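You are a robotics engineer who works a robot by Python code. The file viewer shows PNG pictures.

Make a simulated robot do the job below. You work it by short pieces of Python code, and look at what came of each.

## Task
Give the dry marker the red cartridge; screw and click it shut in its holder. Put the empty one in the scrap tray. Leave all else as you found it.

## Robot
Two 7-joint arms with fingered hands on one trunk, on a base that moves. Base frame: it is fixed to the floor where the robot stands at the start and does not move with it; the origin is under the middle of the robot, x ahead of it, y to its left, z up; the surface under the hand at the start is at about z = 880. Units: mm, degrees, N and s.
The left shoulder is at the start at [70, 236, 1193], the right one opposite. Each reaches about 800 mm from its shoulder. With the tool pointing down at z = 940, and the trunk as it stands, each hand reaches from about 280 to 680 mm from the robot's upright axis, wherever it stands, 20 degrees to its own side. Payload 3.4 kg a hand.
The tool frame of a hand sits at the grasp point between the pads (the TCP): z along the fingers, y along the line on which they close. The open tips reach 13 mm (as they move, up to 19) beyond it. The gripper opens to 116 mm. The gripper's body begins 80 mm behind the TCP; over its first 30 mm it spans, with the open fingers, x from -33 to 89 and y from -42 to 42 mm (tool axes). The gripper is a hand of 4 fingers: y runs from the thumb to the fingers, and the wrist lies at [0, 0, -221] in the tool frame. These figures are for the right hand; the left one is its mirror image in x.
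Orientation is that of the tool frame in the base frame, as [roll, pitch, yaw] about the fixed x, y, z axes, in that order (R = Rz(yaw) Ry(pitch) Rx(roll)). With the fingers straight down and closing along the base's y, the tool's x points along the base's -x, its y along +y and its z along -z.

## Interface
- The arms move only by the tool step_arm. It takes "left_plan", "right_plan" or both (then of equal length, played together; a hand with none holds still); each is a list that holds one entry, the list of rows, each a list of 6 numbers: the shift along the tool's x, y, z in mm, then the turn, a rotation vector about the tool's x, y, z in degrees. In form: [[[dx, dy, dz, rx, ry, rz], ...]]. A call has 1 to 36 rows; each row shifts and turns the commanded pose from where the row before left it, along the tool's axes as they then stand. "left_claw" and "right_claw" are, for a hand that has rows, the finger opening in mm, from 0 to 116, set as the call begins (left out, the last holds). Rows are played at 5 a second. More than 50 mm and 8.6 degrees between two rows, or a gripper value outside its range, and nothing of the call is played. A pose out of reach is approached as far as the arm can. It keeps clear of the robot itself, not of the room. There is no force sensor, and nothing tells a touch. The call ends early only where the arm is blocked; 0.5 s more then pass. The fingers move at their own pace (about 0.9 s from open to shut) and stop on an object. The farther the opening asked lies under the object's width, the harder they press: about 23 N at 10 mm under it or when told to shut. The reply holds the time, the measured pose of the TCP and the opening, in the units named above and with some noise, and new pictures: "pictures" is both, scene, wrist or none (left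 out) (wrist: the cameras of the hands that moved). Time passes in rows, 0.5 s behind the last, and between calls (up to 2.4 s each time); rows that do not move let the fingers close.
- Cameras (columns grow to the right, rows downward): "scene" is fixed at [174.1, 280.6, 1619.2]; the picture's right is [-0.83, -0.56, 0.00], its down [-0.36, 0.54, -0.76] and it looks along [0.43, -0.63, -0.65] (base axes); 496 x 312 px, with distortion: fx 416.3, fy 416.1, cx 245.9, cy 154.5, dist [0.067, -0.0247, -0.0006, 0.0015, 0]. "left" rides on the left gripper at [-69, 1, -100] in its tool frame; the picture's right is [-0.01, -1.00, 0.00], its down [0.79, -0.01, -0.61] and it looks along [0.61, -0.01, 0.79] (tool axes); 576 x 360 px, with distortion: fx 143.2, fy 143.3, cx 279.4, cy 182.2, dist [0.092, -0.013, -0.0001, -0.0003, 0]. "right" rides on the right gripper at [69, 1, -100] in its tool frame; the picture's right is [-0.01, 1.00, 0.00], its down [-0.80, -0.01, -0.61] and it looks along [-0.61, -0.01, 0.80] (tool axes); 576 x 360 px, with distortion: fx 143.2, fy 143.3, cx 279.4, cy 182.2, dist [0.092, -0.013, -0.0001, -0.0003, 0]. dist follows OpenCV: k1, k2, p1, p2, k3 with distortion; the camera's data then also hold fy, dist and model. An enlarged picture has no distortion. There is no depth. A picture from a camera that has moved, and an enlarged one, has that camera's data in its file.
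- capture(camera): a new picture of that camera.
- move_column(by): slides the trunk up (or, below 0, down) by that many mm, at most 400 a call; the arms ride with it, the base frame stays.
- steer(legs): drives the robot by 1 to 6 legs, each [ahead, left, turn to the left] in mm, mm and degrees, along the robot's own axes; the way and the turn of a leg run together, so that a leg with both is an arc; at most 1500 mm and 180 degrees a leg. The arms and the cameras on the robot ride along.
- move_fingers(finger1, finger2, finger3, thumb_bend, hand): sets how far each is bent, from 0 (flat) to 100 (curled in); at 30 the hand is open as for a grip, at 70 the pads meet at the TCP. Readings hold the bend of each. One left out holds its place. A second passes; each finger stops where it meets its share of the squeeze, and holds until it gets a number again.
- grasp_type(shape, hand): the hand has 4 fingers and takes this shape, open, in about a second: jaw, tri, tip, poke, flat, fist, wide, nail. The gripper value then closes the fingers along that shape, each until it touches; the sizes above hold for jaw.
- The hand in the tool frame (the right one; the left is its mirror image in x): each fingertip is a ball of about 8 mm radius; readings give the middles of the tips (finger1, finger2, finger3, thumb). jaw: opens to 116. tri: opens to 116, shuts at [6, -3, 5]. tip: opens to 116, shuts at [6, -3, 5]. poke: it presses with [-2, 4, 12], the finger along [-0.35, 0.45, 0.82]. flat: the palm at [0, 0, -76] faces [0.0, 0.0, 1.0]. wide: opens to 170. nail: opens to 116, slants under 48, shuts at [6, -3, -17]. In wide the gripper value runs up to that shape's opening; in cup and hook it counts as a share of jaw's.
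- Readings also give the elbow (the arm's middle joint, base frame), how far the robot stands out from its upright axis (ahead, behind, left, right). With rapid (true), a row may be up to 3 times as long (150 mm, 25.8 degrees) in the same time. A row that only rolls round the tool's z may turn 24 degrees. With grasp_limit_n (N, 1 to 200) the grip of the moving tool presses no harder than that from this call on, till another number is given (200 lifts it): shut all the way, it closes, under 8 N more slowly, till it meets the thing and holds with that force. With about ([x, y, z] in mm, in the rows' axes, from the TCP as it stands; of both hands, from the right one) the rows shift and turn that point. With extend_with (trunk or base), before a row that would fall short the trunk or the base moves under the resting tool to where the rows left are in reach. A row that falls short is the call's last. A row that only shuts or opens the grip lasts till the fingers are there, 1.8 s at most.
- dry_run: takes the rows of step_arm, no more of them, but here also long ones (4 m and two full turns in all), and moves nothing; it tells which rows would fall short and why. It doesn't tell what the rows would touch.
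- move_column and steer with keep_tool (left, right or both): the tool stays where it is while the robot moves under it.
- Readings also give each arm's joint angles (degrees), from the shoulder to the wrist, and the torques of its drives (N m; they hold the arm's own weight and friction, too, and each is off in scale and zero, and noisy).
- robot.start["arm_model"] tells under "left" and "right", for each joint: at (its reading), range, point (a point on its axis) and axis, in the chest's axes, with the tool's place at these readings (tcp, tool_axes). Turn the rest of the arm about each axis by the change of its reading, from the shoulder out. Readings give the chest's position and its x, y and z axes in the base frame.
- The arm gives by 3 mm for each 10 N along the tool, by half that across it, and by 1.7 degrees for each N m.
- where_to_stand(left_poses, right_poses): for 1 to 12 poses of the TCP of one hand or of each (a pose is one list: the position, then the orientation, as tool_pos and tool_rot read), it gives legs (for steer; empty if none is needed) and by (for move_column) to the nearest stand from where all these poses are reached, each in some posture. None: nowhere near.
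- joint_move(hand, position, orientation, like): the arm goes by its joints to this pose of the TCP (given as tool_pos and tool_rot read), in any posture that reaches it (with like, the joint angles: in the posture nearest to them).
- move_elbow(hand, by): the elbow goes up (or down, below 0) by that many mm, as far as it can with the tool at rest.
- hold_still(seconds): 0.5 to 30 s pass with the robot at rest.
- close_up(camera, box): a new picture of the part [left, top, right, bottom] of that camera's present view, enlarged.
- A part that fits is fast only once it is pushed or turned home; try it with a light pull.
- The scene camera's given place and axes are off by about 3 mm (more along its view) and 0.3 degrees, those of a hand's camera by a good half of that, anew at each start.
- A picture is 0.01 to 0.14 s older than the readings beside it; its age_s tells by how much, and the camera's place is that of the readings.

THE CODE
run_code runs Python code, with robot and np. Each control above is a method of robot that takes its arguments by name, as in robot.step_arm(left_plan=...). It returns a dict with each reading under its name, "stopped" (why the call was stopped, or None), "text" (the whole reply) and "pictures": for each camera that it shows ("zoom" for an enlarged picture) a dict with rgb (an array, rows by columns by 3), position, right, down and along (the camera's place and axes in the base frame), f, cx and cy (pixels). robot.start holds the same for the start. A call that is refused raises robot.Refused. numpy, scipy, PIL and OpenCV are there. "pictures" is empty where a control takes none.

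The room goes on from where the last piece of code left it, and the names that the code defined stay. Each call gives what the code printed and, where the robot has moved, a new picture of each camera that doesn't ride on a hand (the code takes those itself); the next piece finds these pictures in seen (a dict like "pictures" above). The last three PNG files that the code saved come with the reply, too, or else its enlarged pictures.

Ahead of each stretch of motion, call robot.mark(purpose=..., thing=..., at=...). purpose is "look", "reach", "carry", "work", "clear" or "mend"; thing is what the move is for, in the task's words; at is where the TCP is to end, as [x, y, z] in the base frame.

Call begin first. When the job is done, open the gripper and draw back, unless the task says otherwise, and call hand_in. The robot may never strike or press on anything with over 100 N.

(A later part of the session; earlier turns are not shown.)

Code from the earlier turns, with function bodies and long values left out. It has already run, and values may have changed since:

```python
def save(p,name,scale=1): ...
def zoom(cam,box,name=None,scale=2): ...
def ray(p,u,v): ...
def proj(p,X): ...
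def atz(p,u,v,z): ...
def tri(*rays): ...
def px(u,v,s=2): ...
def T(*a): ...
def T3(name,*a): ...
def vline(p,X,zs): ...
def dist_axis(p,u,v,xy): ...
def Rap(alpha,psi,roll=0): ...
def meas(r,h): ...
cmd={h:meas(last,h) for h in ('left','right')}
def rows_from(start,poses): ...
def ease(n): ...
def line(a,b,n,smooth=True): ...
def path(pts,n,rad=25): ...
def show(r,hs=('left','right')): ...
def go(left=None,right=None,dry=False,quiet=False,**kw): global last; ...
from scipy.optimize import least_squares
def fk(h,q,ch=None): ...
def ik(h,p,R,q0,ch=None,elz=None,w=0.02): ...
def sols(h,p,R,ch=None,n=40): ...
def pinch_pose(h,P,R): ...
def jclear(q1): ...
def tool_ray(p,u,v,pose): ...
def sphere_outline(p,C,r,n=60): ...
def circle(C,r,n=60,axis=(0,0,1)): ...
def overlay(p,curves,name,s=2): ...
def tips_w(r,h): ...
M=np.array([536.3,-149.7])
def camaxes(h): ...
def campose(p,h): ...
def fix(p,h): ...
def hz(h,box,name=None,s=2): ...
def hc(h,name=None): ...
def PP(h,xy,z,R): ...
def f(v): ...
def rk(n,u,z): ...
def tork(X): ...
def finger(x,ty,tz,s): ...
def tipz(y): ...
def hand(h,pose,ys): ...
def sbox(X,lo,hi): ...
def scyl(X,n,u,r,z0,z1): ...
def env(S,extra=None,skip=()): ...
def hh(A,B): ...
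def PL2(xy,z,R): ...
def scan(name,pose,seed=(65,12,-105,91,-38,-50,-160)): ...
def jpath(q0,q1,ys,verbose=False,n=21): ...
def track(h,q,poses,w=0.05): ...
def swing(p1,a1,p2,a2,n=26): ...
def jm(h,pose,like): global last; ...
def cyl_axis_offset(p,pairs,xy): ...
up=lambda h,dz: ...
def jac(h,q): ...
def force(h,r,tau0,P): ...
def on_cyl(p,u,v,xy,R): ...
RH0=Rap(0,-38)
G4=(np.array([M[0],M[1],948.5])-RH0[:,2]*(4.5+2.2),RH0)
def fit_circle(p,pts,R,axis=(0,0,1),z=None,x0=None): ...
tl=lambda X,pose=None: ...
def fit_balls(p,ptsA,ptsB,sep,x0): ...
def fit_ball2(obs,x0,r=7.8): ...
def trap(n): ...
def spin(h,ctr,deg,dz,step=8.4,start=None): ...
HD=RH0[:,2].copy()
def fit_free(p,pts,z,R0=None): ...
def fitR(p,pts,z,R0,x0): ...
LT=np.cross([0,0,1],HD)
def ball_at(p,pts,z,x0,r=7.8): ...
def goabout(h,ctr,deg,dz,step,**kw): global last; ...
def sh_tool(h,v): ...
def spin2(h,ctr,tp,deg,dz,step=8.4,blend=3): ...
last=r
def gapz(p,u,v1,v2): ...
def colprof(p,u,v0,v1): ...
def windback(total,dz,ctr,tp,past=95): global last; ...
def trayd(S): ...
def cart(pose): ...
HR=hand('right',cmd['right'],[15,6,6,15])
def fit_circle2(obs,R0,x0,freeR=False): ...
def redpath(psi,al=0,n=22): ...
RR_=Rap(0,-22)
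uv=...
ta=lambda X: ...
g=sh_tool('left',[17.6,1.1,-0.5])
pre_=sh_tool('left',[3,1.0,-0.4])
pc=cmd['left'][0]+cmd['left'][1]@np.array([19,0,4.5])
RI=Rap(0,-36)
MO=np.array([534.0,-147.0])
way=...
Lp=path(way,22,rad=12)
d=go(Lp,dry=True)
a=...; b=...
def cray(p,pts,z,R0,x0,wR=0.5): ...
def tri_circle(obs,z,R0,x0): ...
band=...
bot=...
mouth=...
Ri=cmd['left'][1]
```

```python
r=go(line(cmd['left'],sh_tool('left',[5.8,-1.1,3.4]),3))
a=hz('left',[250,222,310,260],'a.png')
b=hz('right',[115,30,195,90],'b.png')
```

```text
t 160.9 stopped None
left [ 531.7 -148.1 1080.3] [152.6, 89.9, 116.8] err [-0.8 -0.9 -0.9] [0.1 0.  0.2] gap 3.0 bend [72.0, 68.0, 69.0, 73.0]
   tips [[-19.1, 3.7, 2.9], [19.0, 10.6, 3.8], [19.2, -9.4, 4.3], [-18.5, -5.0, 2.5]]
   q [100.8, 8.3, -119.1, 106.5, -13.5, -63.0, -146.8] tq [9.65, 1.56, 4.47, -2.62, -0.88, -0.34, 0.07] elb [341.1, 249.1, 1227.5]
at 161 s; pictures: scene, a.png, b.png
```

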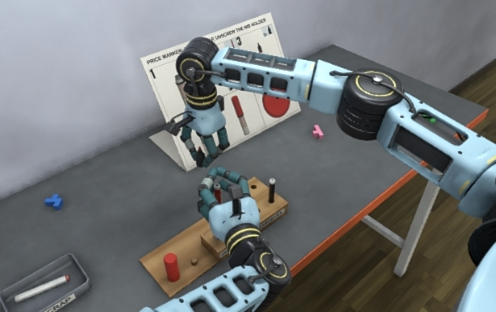

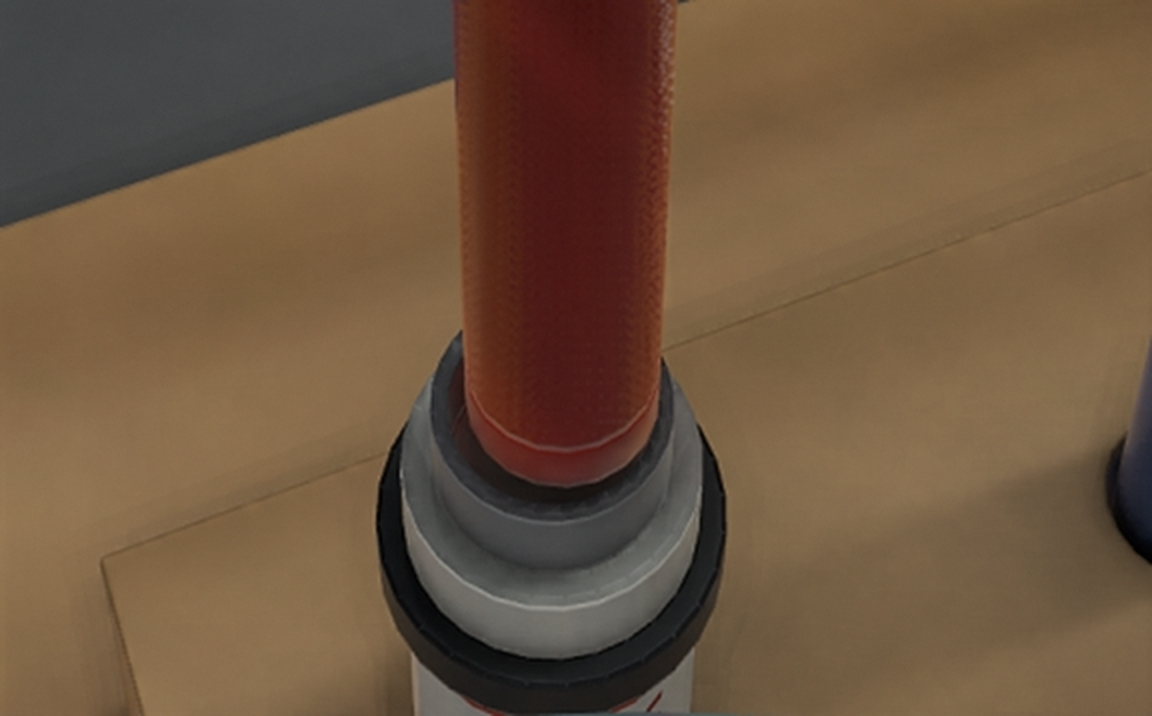

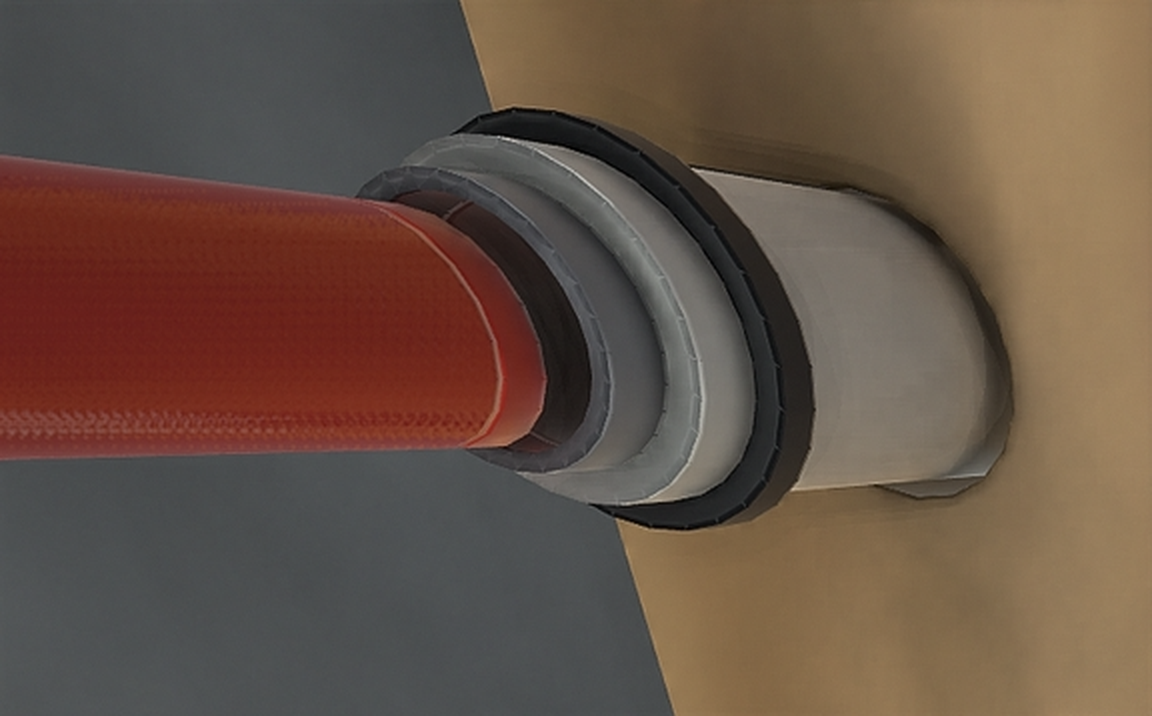

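```python
bot=tri_circle([(a,[(485,455),(520,478),(563,487),(605,478),(640,452)]),(b,[(425,212),(470,242),(520,305),(541,350),(546,392),(535,425)])],974,6.4,MO)
mouth=tri_circle([(a,[(455,365),(446,400),(449,440),(475,480),(515,501),(555,506),(595,500),(630,478),(655,440)]),(b,[(400,195),(440,190),(480,203),(530,245),(570,300),(590,370),(585,415),(560,445),(520,450)])],970,7.2,MO)
print(bot,mouth); v=Ri.T@(mouth[0]-bot[0]); print(v)
tLb=np.array(last['left_joint torques'])
if np.abs(v[1:]).max()<1.5:
    p1=sh_tool('left',[0.3,v[1],v[2]]); P1=p1[0]
    Lp=[p1,p1]+[(P1-np.array([0,0,k]),Ri) for k in (1.5,3.5,6,8.5,10.5,12)]
    r=go(Lp); print(force('left',last,tLb,[*MO,1050]))
    a=hz('left',[250,212,310,250],'a.png')
    b=hz('right',[115,30,195,90],'b.png')
```

```text
(array([ 533.3, -147. ,  976.6]), [0.94, 0.94], [([533.02, -147.91, 6.55], 0.08), ([533.75, -146.16, 6.6], 0.12)]) (array([ 534.4, -146.9,  973.7]), [1.1, 1.1], [([534.03, -147.93, 7.25], 0.15), ([534.89, -145.89, 7.14], 0.12)])
[2.8 0.7 0.8]
t 162.9 stopped None
left [ 533.5 -146.8 1070. ] [148.1, 89.9, 112.1] err [-0.   0.3  1.1] [0.1 0.  0. ] gap 3.0 bend [72.0, 68.0, 69.0, 73.0]
   tips [[-19.1, 3.7, 2.9], [19.0, 10.6, 3.8], [19.2, -9.4, 4.3], [-18.5, -5.0, 2.5]]
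   q [99.3, 7.8, -119.9, 105.3, -15.1, -63.2, -146.1] tq [9.75, 1.08, 4.67, -2.62, -0.89, -0.4, 0.09] elb [342.2, 251.1, 1222.5]
[-0.1 -0.   0.3]
at 163 s; pictures: scene, a.png, b.png
```

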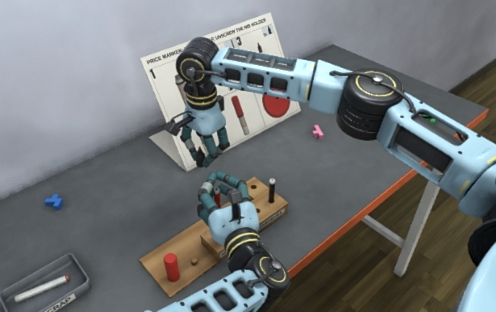

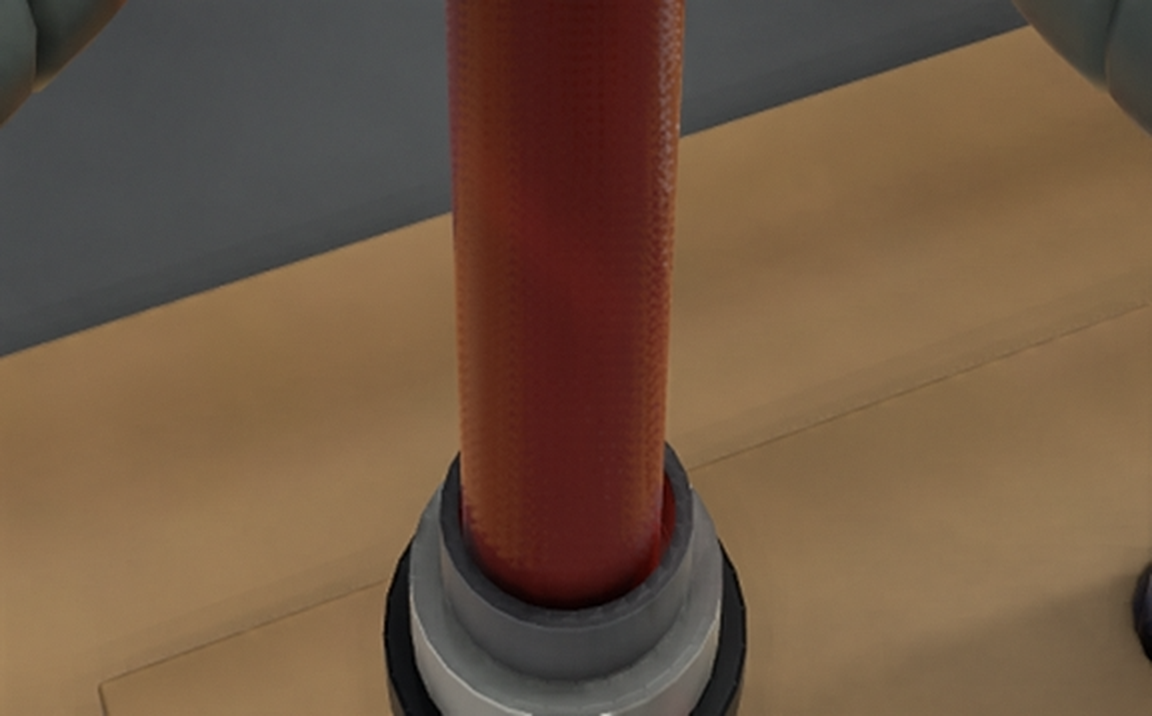

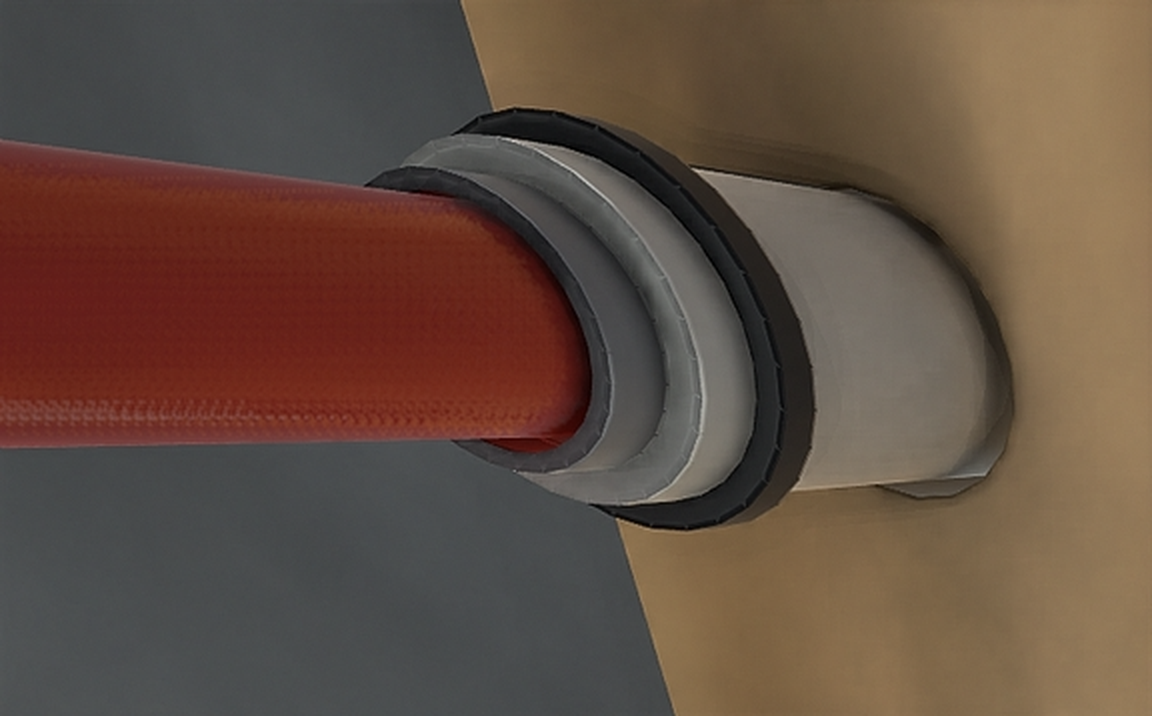

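```python
end=PL2([535.2,-148.9],979.3,RH0)
r=go(line(cmd['left'],end,12))
print(force('left',last,np.array([10.1,-0.1,4.65,-0.6,-0.8,-0.45,0.05]),[*MO,979]))
a=hz('left',[230,150,330,230],'a.png')
b=hz('right',[95,0,200,115],'b.png')
```

```text
t 165.6 stopped None
left [ 532.9 -146.4  999. ] [-162.4, 89.9, 159.6] err [ 1.2 -0.3  0.7] [ 0.   0.1 -0. ] gap 2.9 bend [72.0, 68.0, 69.0, 73.0]
   tips [[-19.1, 3.7, 2.9], [19.0, 10.6, 3.8], [19.2, -9.4, 4.3], [-18.5, -5.0, 2.5]]
   q [90.3, 5.7, -125.2, 98.4, -26.4, -63.0, -140.2] tq [9.13, -0.16, 3.53, -1.32, -0.37, -0.33, 0.06] elb [344.9, 239.8, 1176.3]
[ 1.8 -0.3 -2.5]
at 166 s; pictures: scene, a.png, b.png
```

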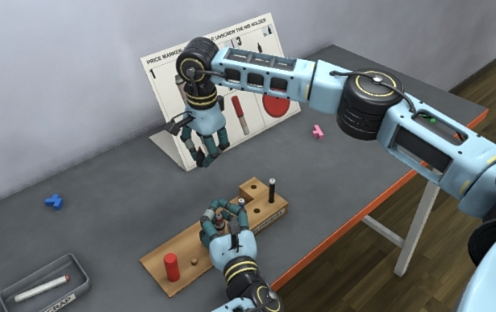

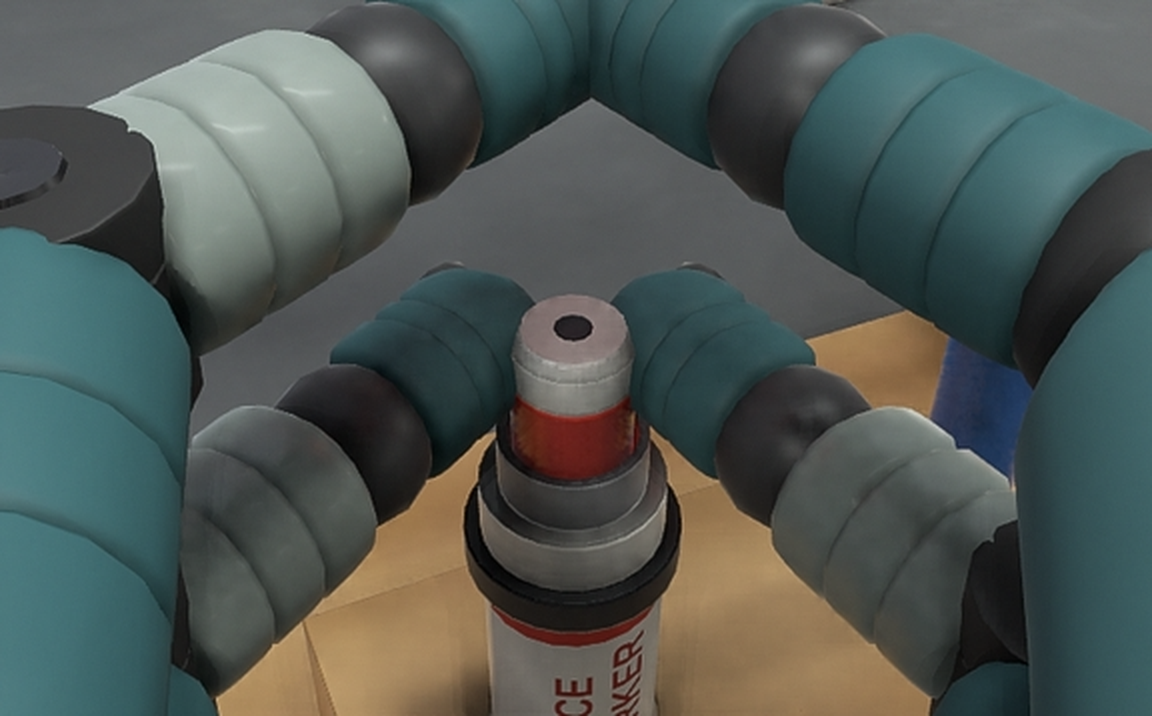

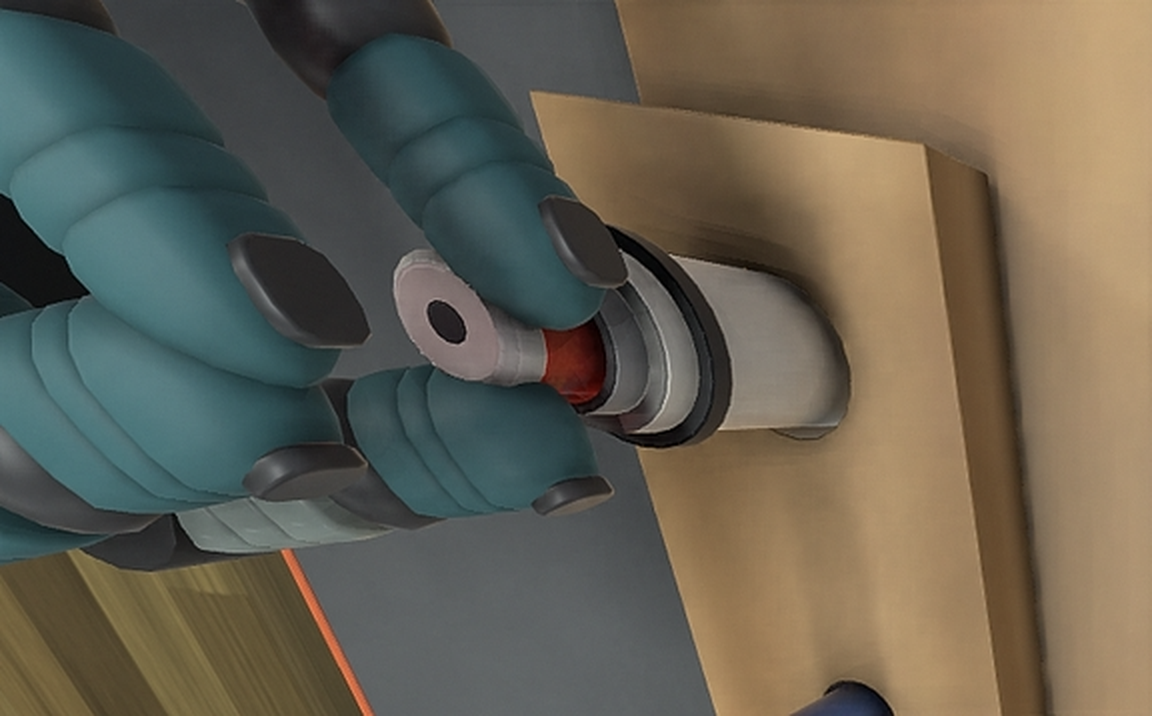

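```python
G5=(G4[0]-0.6*LT+0.3*HD,RH0)
Rs=Rap(90,301); NX=np.array([535.2,-149.8])
Lp=[cmd['left']]*3+line(cmd['left'],G5,8)
Rp=[cmd['right']]*4+path([cmd['right'],pinch_pose('right',rk(30,-10,1030),Rap(90,290)),PP('right',NX,1024,Rs)],12,rad=14)
for i,ps in enumerate(Rp): print(hh(hand('left',Lp[min(i,len(Lp)-1)],[27]*4),hand('right',ps,[15,6,6,15])),end=' ')
d=go(Lp,Rp,dry=True)
if 'every row' in d['text']:
    robot.mark(purpose='reach',thing='marker barrel',at=[float(v) for v in G5[0]])
    r=go(Lp,Rp,left_claw=37)
    a=hz('left',[215,105,345,225],'a.png')
    b=hz('right',[215,85,345,166],'b.png')
```

```text
72.3 72.3 72.3 74.2 74.7 75.0 74.7 71.3 66.7 62.0 57.5 51.7 46.7 43.3 41.5 40.8 left_plan 16 max step 8.4 0.0
right_plan 16 max step 12.3 4.4
every row is in reach
left fingertips at the last pose, as now bent (base frame): [[536.0, -145.0, 968.0], [541.0, -140.0, 930.0], [528.0, -156.0, 930.0], [531.0, -152.0, 968.0]]
right fingertips at the last pose, as now bent (base frame): [[548.0, -142.0, 1024.0], [558.0, -180.0, 1024.0], [551.0, -185.0, 1024.0], [524.0, -158.0, 1024.0]]
t 170.0 stopped None
left [ 530.5 -145.8  949.8] [-169.2, 89.9, 152.9] err [-0.4  0.4  1.3] [0.  0.1 0.1] gap 36.9 bend [58.0, 57.0, 57.0, 57.0]
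   tips [[-19.0, 26.1, 4.8], [19.7, 27.0, 5.2], [18.8, -25.3, 4.8], [-18.6, -25.2, 3.9]]
   q [82.7, 2.8, -128.5, 90.3, -32.6, -63.7, -136.2] tq [9.98, -0.38, 3.79, -1.34, -0.67, -0.59, 0.02] elb [339.0, 226.3, 1144.7]
right [ 546.4 -164.1 1027.8] [179.8, -0.1, 120.6] err [ 1.4  2.  -0.7] [ 0.2 -0.1 -0.4] gap 10.7 bend [66.0, 72.0, 71.0, 64.0]
   tips [[18.4, 14.2, 4.5], [-19.1, 2.9, 4.8], [-19.2, -6.1, 4.6], [18.4, -14.5, 2.3]]
   q [99.4, 33.5, -94.1, 79.6, -82.6, 92.2, -164.6] tq [12.63, -0.69, 5.76, -1.39, -0.03, -0.04, -0.09] elb [311.8, -364.4, 1234.4]
at 170 s; pictures: scene, a.png, b.png
```

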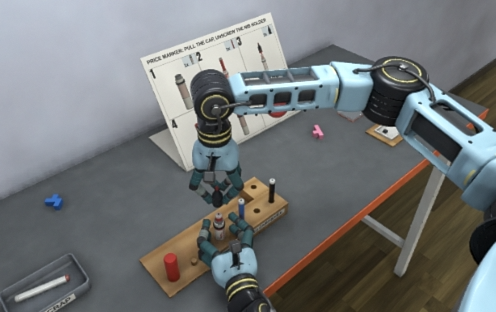

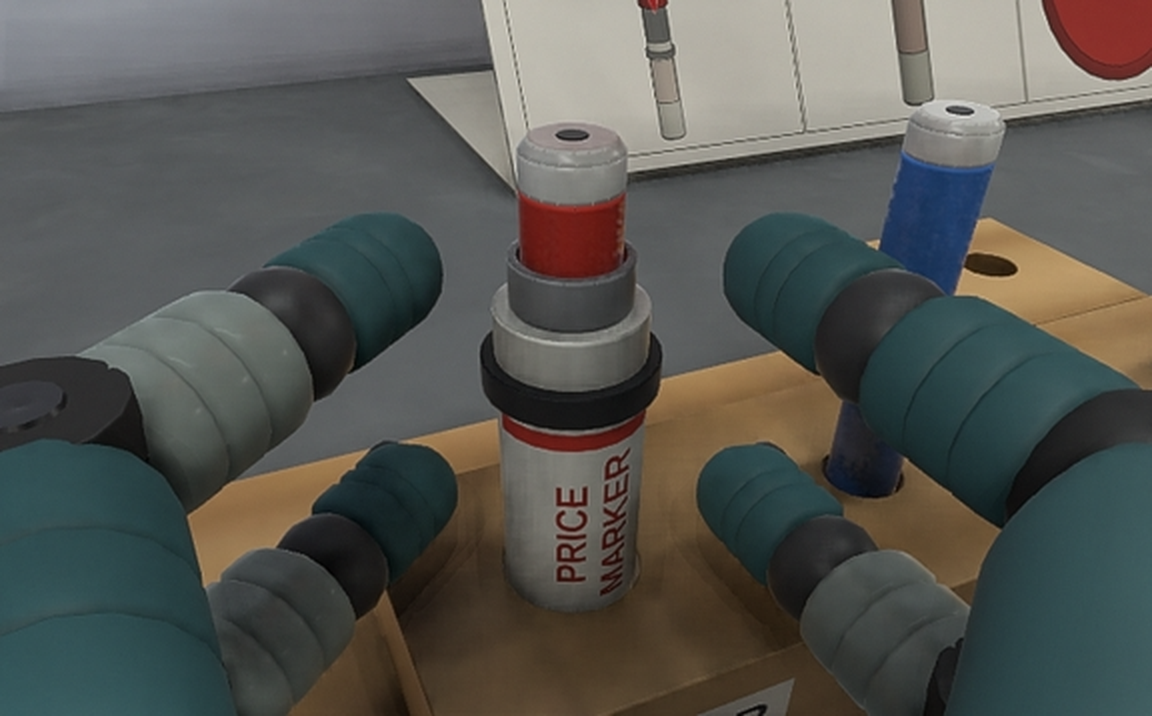

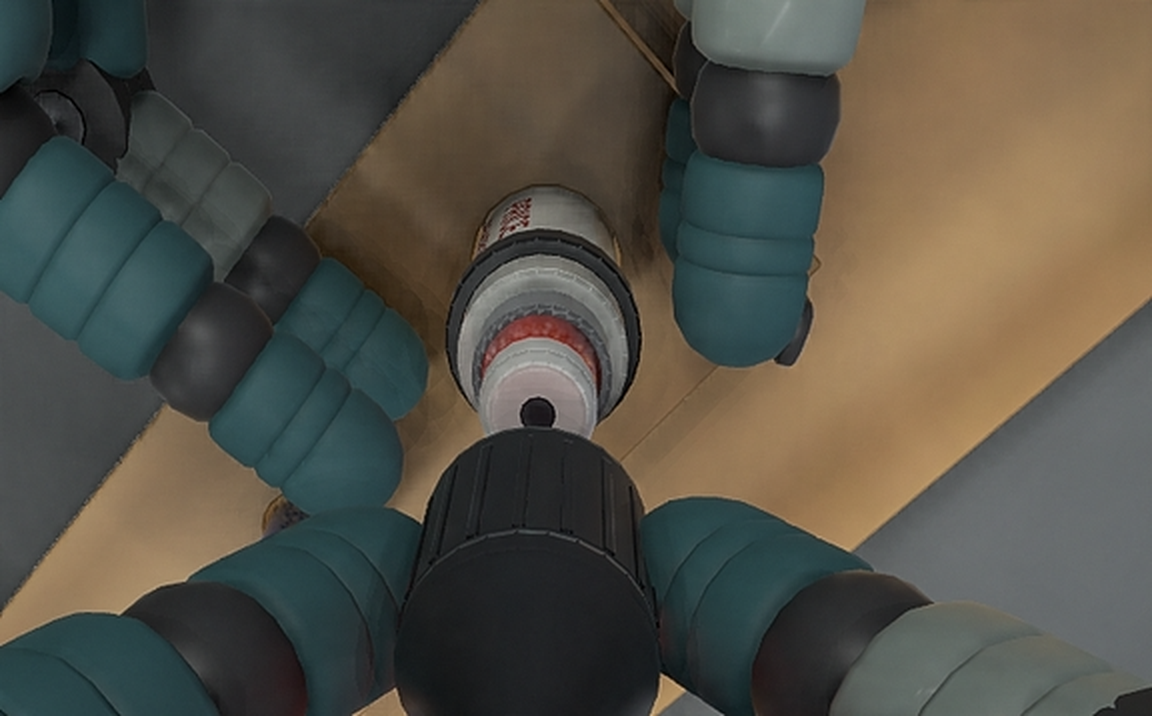

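```python
robot.mark(purpose='work',thing='marker barrel',at=[float(v) for v in G5[0]])
Lp=line(cmd['left'],sh_tool('left',[0.3,0.6,-0.8]),2)
r=go(Lp+[Lp[-1]]*8,left_claw=0)
a=hz('left',[215,105,345,225],'c.png')
r=robot.move_fingers(hand='left',finger1=17,thumb_bend=17); last=r; show(r,['left'])
a=hz('left',[230,60,330,200],'a.png')
b=hz('right',[240,100,320,150],'b.png')
```

```text
t 172.7 stopped None
left [ 532.  -145.3  948.4] [-165.0, 89.7, 157.1] err [ 1.4 -0.   0.2] [0.1 0.3 0.1] gap 16.2 bend [68.0, 66.0, 65.0, 65.0]
   tips [[-19.3, 11.8, 3.4], [18.6, 15.0, 4.0], [18.4, -15.3, 3.4], [-19.2, -13.3, 2.4]]
   q [82.7, 2.9, -128.5, 90.4, -32.8, -63.7, -136.1] tq [8.92, -0.2, 2.93, -0.7, -0.22, -0.15, 0.02] elb [339.0, 226.3, 1144.7]
t 174.0 stopped None
left [ 532.  -145.4  948. ] [-167.6, 89.8, 154.4] err [ 1.4 -0.1 -0.2] [0.1 0.2 0. ] gap 112.5 bend [39.0, 66.0, 65.0, 21.0]
   tips [[-19.6, 52.5, 7.4], [18.6, 15.0, 4.0], [18.4, -15.3, 3.4], [-18.9, -75.0, 0.3]]
   q [82.6, 2.9, -128.6, 90.3, -32.8, -63.7, -136.1] tq [9.3, -0.57, 3.67, -1.02, -0.45, -0.33, 0.06] elb [339.0, 226.3, 1144.7]
at 174 s; pictures: scene, c.png, a.png, b.png
```

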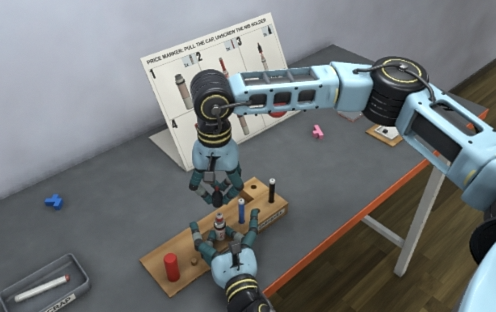

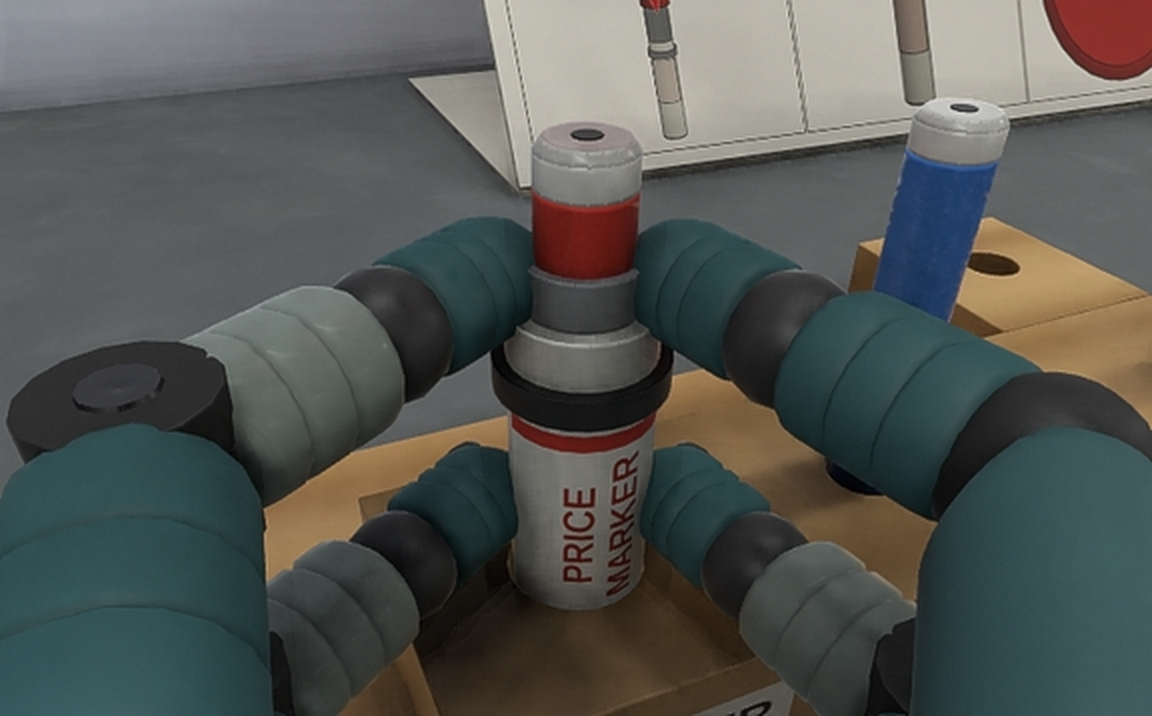

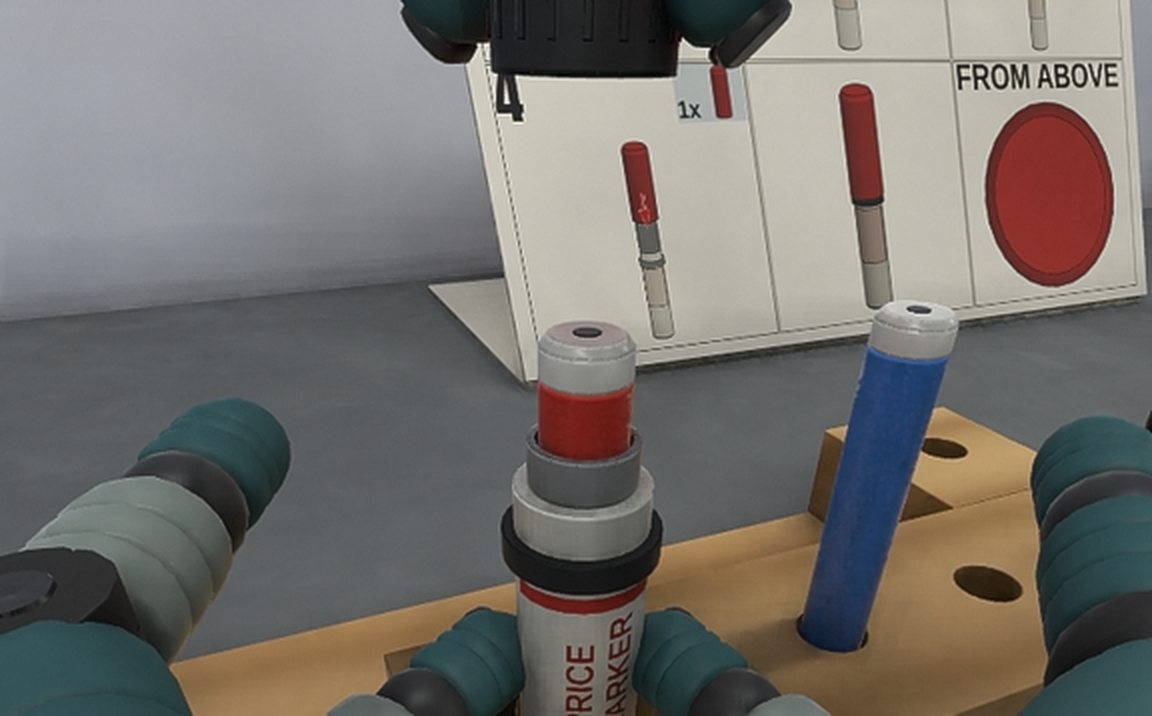

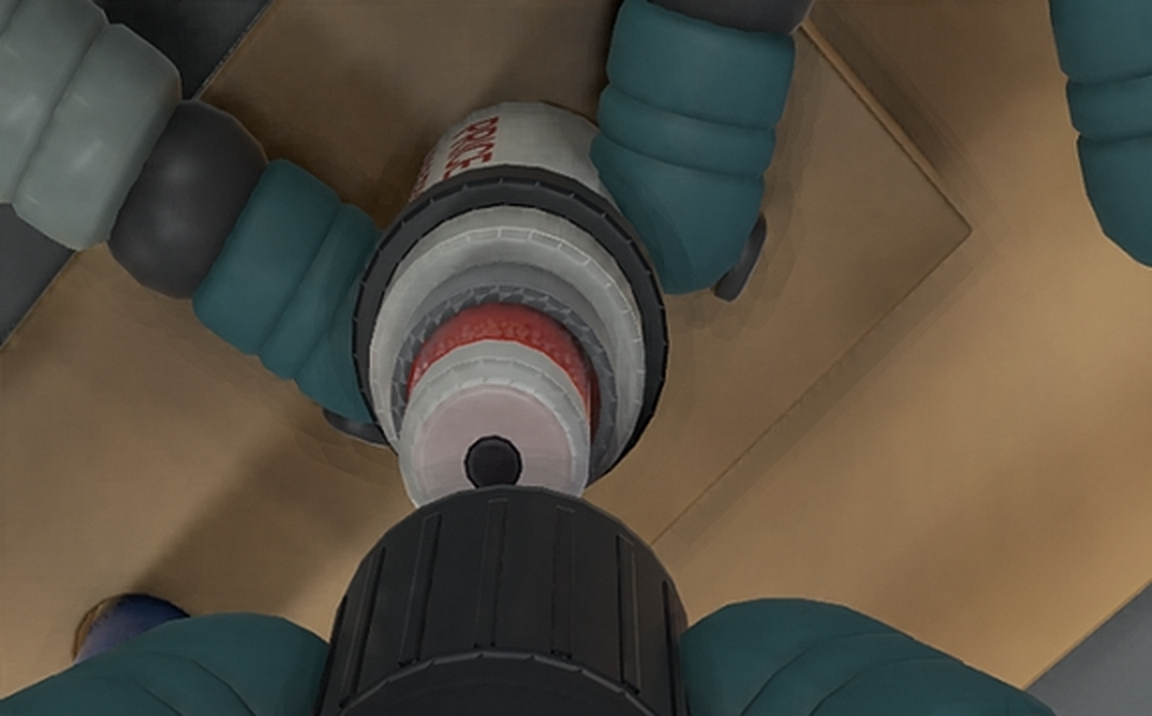

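```python
dot=T((a,587,332),(b,493,462)); print('dot',dot)
neck=tri_circle([(a,[(527,440),(540,461),(583,470),(625,461),(642,442)]),(b,[(393,385),(415,322),(455,293),(500,284),(560,300),(600,345),(616,400)])],970,8.6,NX); print('neck',neck)
pts_nb=[(350,590),(385,537),(440,500),(505,485),(570,495),(630,530),(672,585)]
fr=T((a,555,77),(b,505,485)); print('nib rim front',fr,tl(fr[0]))
for z_ in (fr[0][2],): print(cray(b,pts_nb,z_,10.7,NX))
nb=cray(b,pts_nb,fr[0][2],10.7,NX)[1]; NB=np.r_[nb[:2],fr[0][2]]
print('left cam lateral of nib'); cyl_axis_offset(a,[((492,62),(678,62)),((539,360),(636,360)),((527,450),(642,450)),((502,530),(663,530))],dot[0][:2])
print('nib bottom',NB,tl(NB),' dot-NB tool',b['tool'][1].T@(dot[0]-NB),'neck-NB',b['tool'][1].T@(neck[0]-NB),'neck-NB along/left',(neck[0]-NB)@HD,(neck[0]-NB)@LT)
hole,e=fitR(b,[(425,165),(465,118),(500,102),(535,100),(570,108),(598,126)],915,11.3,M); print('hole',hole,e)
```

```text
dot (array([ 532.5, -146.8,  985.3]), [0.41, 0.41])
neck (array([ 533.1, -147.1,  969.5]), [0.38, 0.38], [([533.02, -147.53, 8.3], 0.33), ([533.35, -146.82, 8.57], 0.14)])
nib rim front (array([ 529.9, -139.6, 1012.4]), [0.62, 0.62]) [28.8 -1.4 16.7]
((array([ 512.3, -101.6, 1132.5]), array([ 0.2, -0.4, -0.9])), array([ 535.8, -148.1,   10.6]), np.float64(0.04))
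left cam lateral of nib
  lateral 0.41 dia 19.84 z 1013.5 1013.7
  lateral -0.54 dia 12.82 z 981.7 982.0
  lateral -0.38 dia 16.35 z 969.0 969.3
  lateral -0.3 dia 24.46 z 956.3 956.8
nib bottom [ 535.8 -148.1 1012.4] [18.4 -0.6 16.6]  dot-NB tool [ 2.7 -2.3 27.2] neck-NB [ 2.1 -2.  42.9] neck-NB along/left -2.7016305377225955 -0.892470634421294
hole [ 534.4 -146.2] 0.04
at 174 s; pictures: none, as the robot has not moved
```

```python
b=hz('right',[200,100,360,200],'r1.png')
a=hz('left',[200,60,360,200],'l1.png')
s=robot.capture(camera='scene')['pictures']['scene']; save(s,'s0.png',2)
print(b['tool'],a['tool'])
```

```text
(array([ 545.7, -163.7, 1029. ]), array([[-0.5,  0.9,  0. ],
       [ 0.9,  0.5,  0. ],
       [ 0. ,  0. , -1. ]])) (array([ 531.3, -145.5,  947.5]), array([[-0. ,  0.6,  0.8],
       [ 0. ,  0.8, -0.6],
       [-1. , -0. , -0. ]]))
at 174 s; pictures: r1.png, l1.png, s0.png
```

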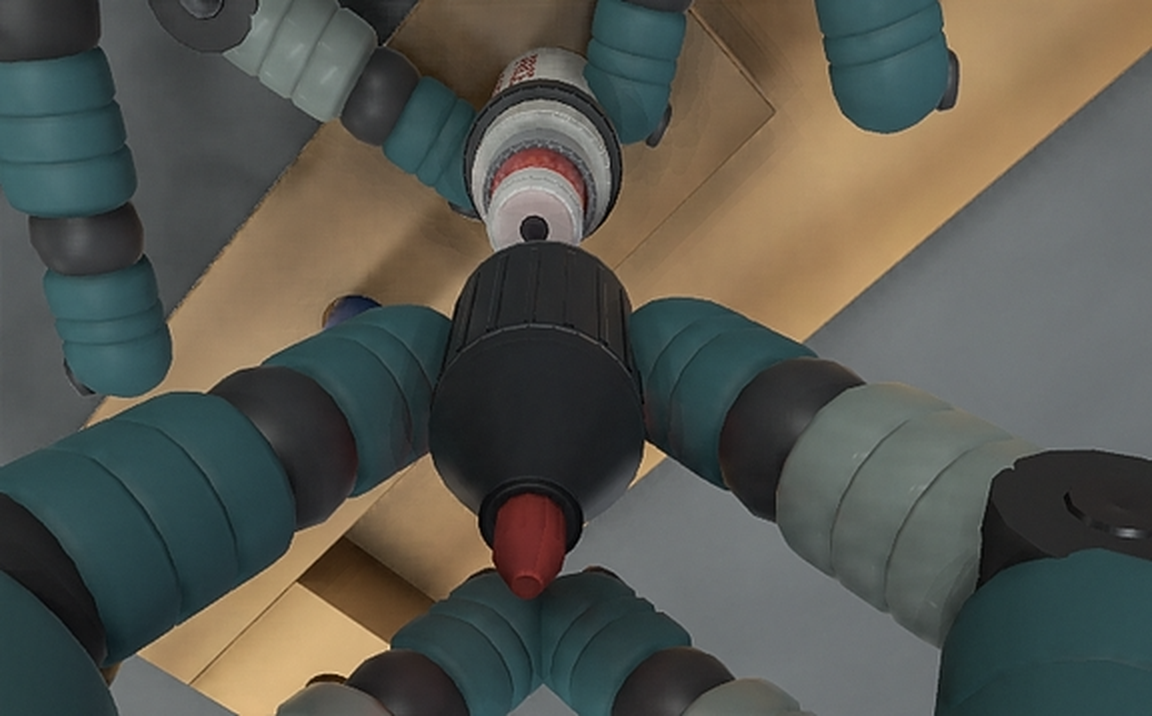

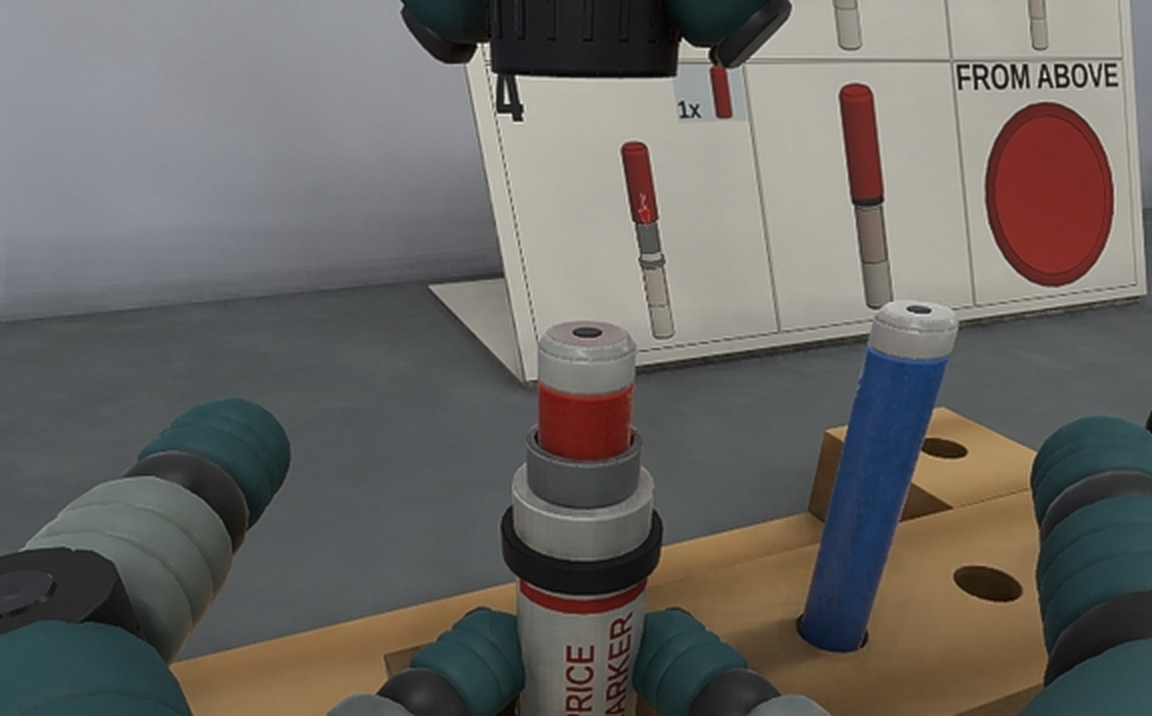

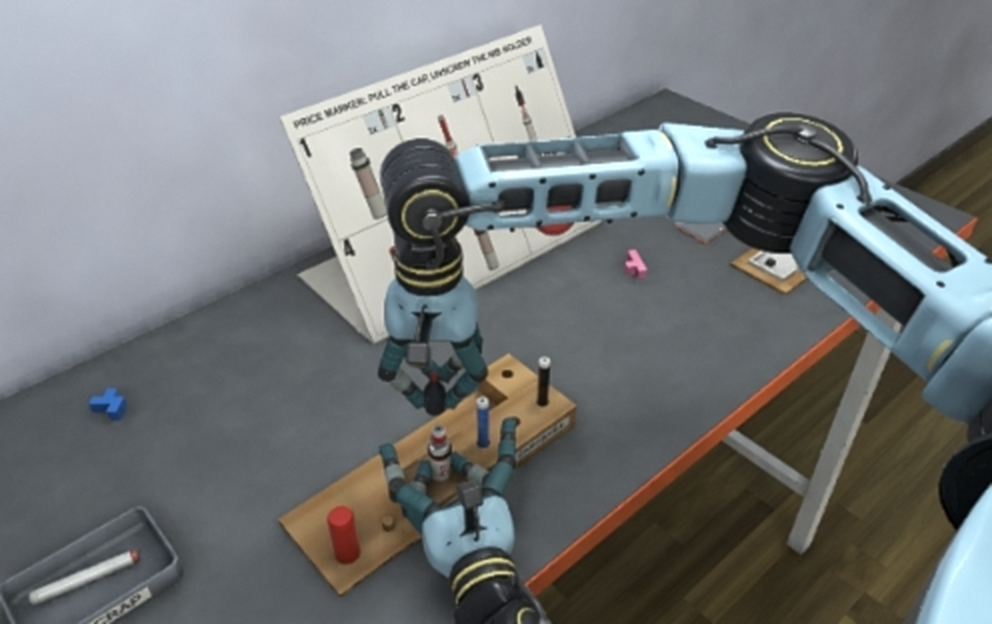

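```python
tR1=np.array(last['right_joint torques'])
P0,R0=sh_tool('right',[2.3,-2.1,0])
tgt=(P0+np.array([0,0,-24.5]),R0)
robot.mark(purpose='carry',thing='nib holder',at=[float(x) for x in (P0+np.array([0,0,-45]))])
r=go(right=line(cmd['right'],tgt,6))
b=hz('right',[225,115,335,184],'r1.png')
a=hz('left',[230,90,330,190],'l1.png')
print(b['tool'][0],a['tool'][0])
s=zoom('scene',[190,180,250,240],'s1.png')
```

```text
t 175.5 stopped None
right [ 542.6 -165.4 1003.4] [179.8, -0.2, 120.6] err [ 0.6 -0.2 -0.6] [ 0.3 -0.1 -0.4] gap 10.7 bend [66.0, 72.0, 71.0, 64.0]
   tips [[18.4, 14.2, 4.5], [-19.1, 2.9, 4.8], [-19.2, -6.1, 4.6], [18.4, -14.5, 2.3]]
   q [97.2, 34.3, -95.0, 81.3, -84.1, 89.7, -163.8] tq [12.54, 0.39, 5.5, -0.67, -0.14, -0.17, -0.05] elb [311.9, -367.1, 1224.5]
[ 542.1 -164.  1004. ] [ 531.3 -145.6  947.5]
at 176 s; pictures: scene, r1.png, l1.png, s1.png
```

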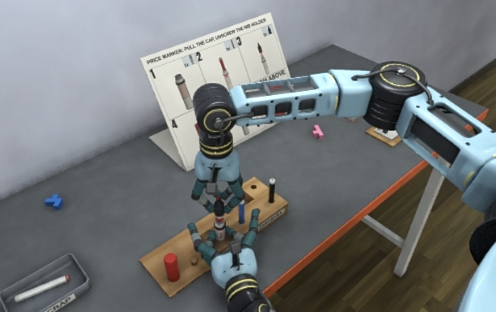

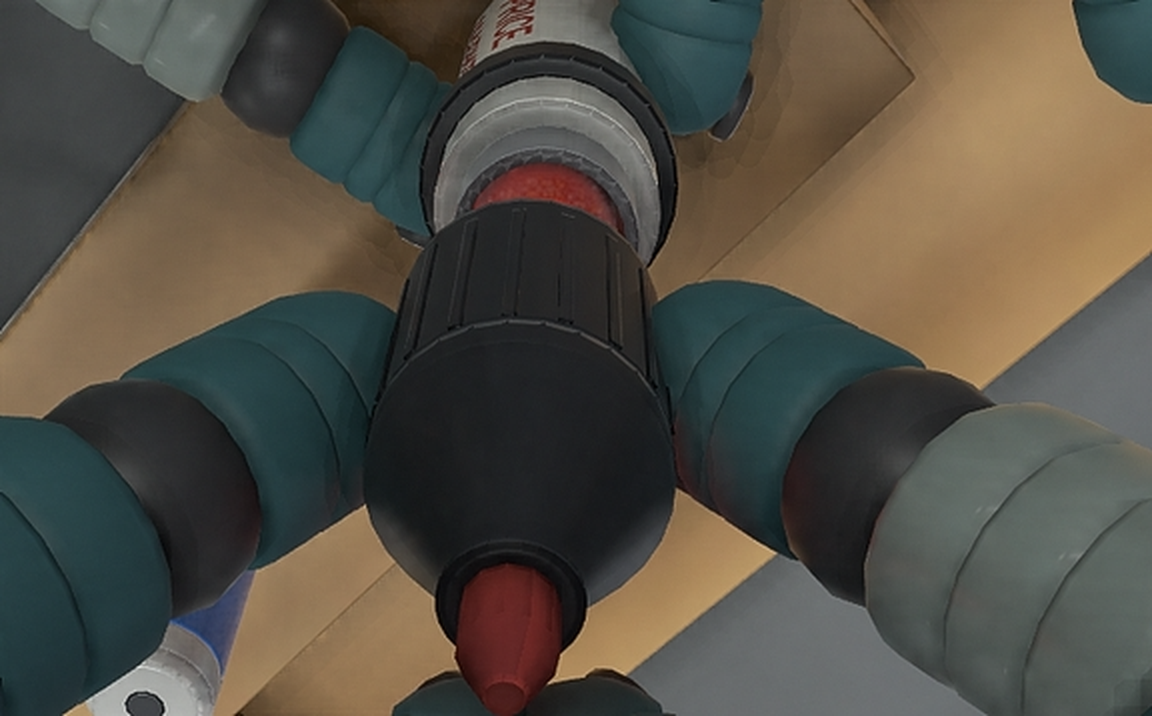

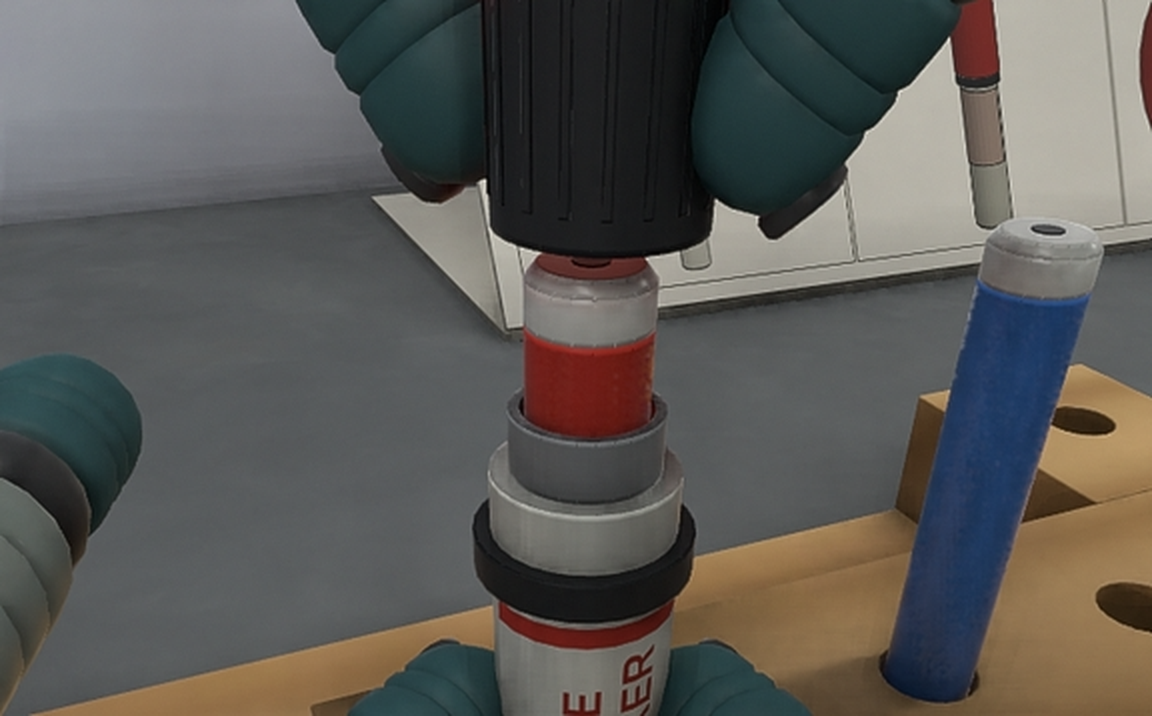

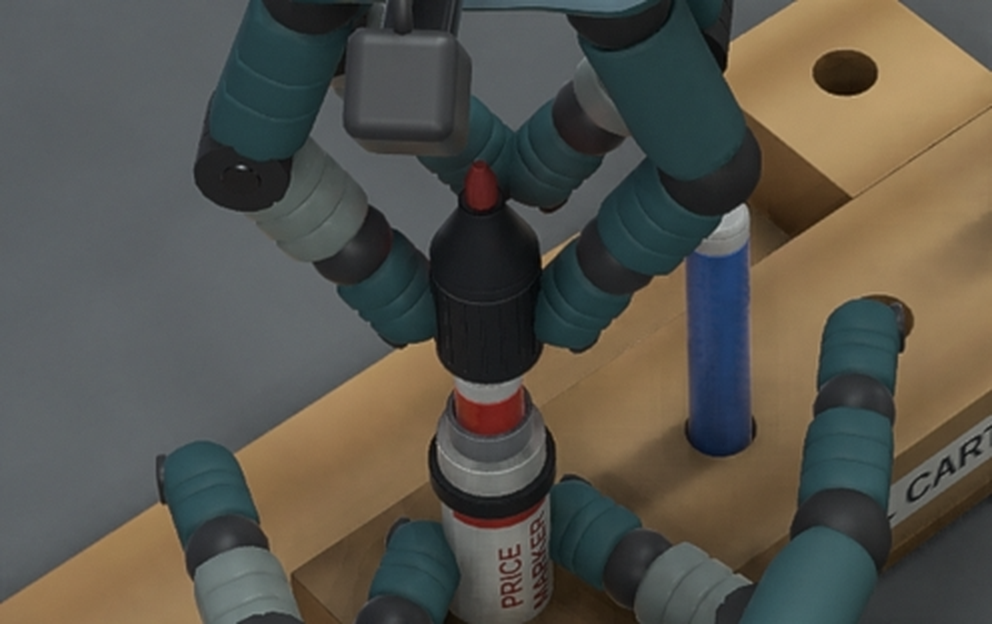

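```python
# left cam
nb,e=fit_circle(a,[(491,226),(500,238),(530,248),(570,254),(610,256),(650,254),(690,247),(712,232)],10.75,x0=[533,-147,988]); print('nib bottom L',nb,e)
nk,e=fit_circle(a,[(507,410),(515,425),(545,440),(585,445),(625,441),(655,428),(668,411),(658,394),(520,393)],8.6,x0=[533,-147,969]); print('neck L',nk,e)
rg,e=fit_circle(a,[(489,474),(500,497),(540,514),(585,519),(630,514),(670,497),(684,474)],10.75,x0=[533,-147,962]); print('shoulder L',rg,e)
# right cam
nbR,e=fit_circle(b,[(420,253),(440,228),(480,206),(525,199),(570,205),(615,230),(640,260)],10.75,x0=[533,-147,988]); print('nib bottom R',nbR,e,tl(nbR,b['tool']))
nkR,e=fit_circle(b,[(456,217),(470,182),(500,157),(548,146),(595,160),(625,190),(638,230)],8.6,x0=[533,-147,969]); print('neck R',nkR,e,tl(nkR,b['tool']))
for z in (968.5,969.5,970.5):
    c,e=fitR(b,[(456,217),(470,182),(500,157),(548,146),(595,160),(625,190),(638,230)],z,8.6,[533,-147]); print(z,c,e,tl(np.r_[c,z],b['tool']))
```

```text
nib bottom L [ 534.6 -150.4  987.8] 0.22
neck L [ 535.9 -150.1  968.4] 0.27
shoulder L [ 534.9 -149.1  961.8] 0.22
nib bottom R [ 531.9 -148.1  988.9] 0.09 [18.9 -0.7 15.3]
neck R [ 532.9 -147.4  969.2] 0.09 [18.9  0.5 35. ]
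968.5 [ 533.  -147.5] 0.1 [18.7  0.5 35.6]
969.5 [ 532.8 -147.3] 0.08 [19.   0.5 34.6]
970.5 [ 532.7 -147. ] 0.12 [19.3  0.5 33.6]
at 176 s; pictures: none, as the robot has not moved
```

```python
P0,R0=sh_tool('right',[0.2,1.1,0])
r=go(right=path([cmd['right'],(P0+np.array([0,0,-3]),R0),(P0+np.array([0,0,-18.0]),R0)],7,rad=3))
Pn=cmd['right'][0]+cmd['right'][1]@np.array([18.6,-0.3,4.5]); print('pinch',Pn)
print('F',force('right',last,tR1,Pn))
b=hz('right',[225,115,335,184],'r1.png')
a=hz('left',[245,115,325,175],'l1.png')
s=zoom('scene',[195,190,245,240],'s1.png')
```

```text
t 177.3 stopped None
right [ 544.7 -161.8  985. ] [179.8, -0.2, 120.6] err [ 1.9  2.7 -1. ] [ 0.3 -0.1 -0.4] gap 10.7 bend [66.0, 72.0, 71.0, 64.0]
   tips [[18.4, 14.2, 4.5], [-19.1, 2.9, 4.8], [-19.2, -6.1, 4.6], [18.4, -14.5, 2.3]]
   q [95.5, 34.2, -95.6, 81.5, -85.2, 87.8, -163.6] tq [12.52, 0.39, 5.54, -0.61, -0.1, -0.18, -0.02] elb [309.5, -365.4, 1214.4]
pinch [ 533.  -148.7  981.5]
F [ 0.2  0.3 -0.5]
at 177 s; pictures: scene, r1.png, l1.png, s1.png
```

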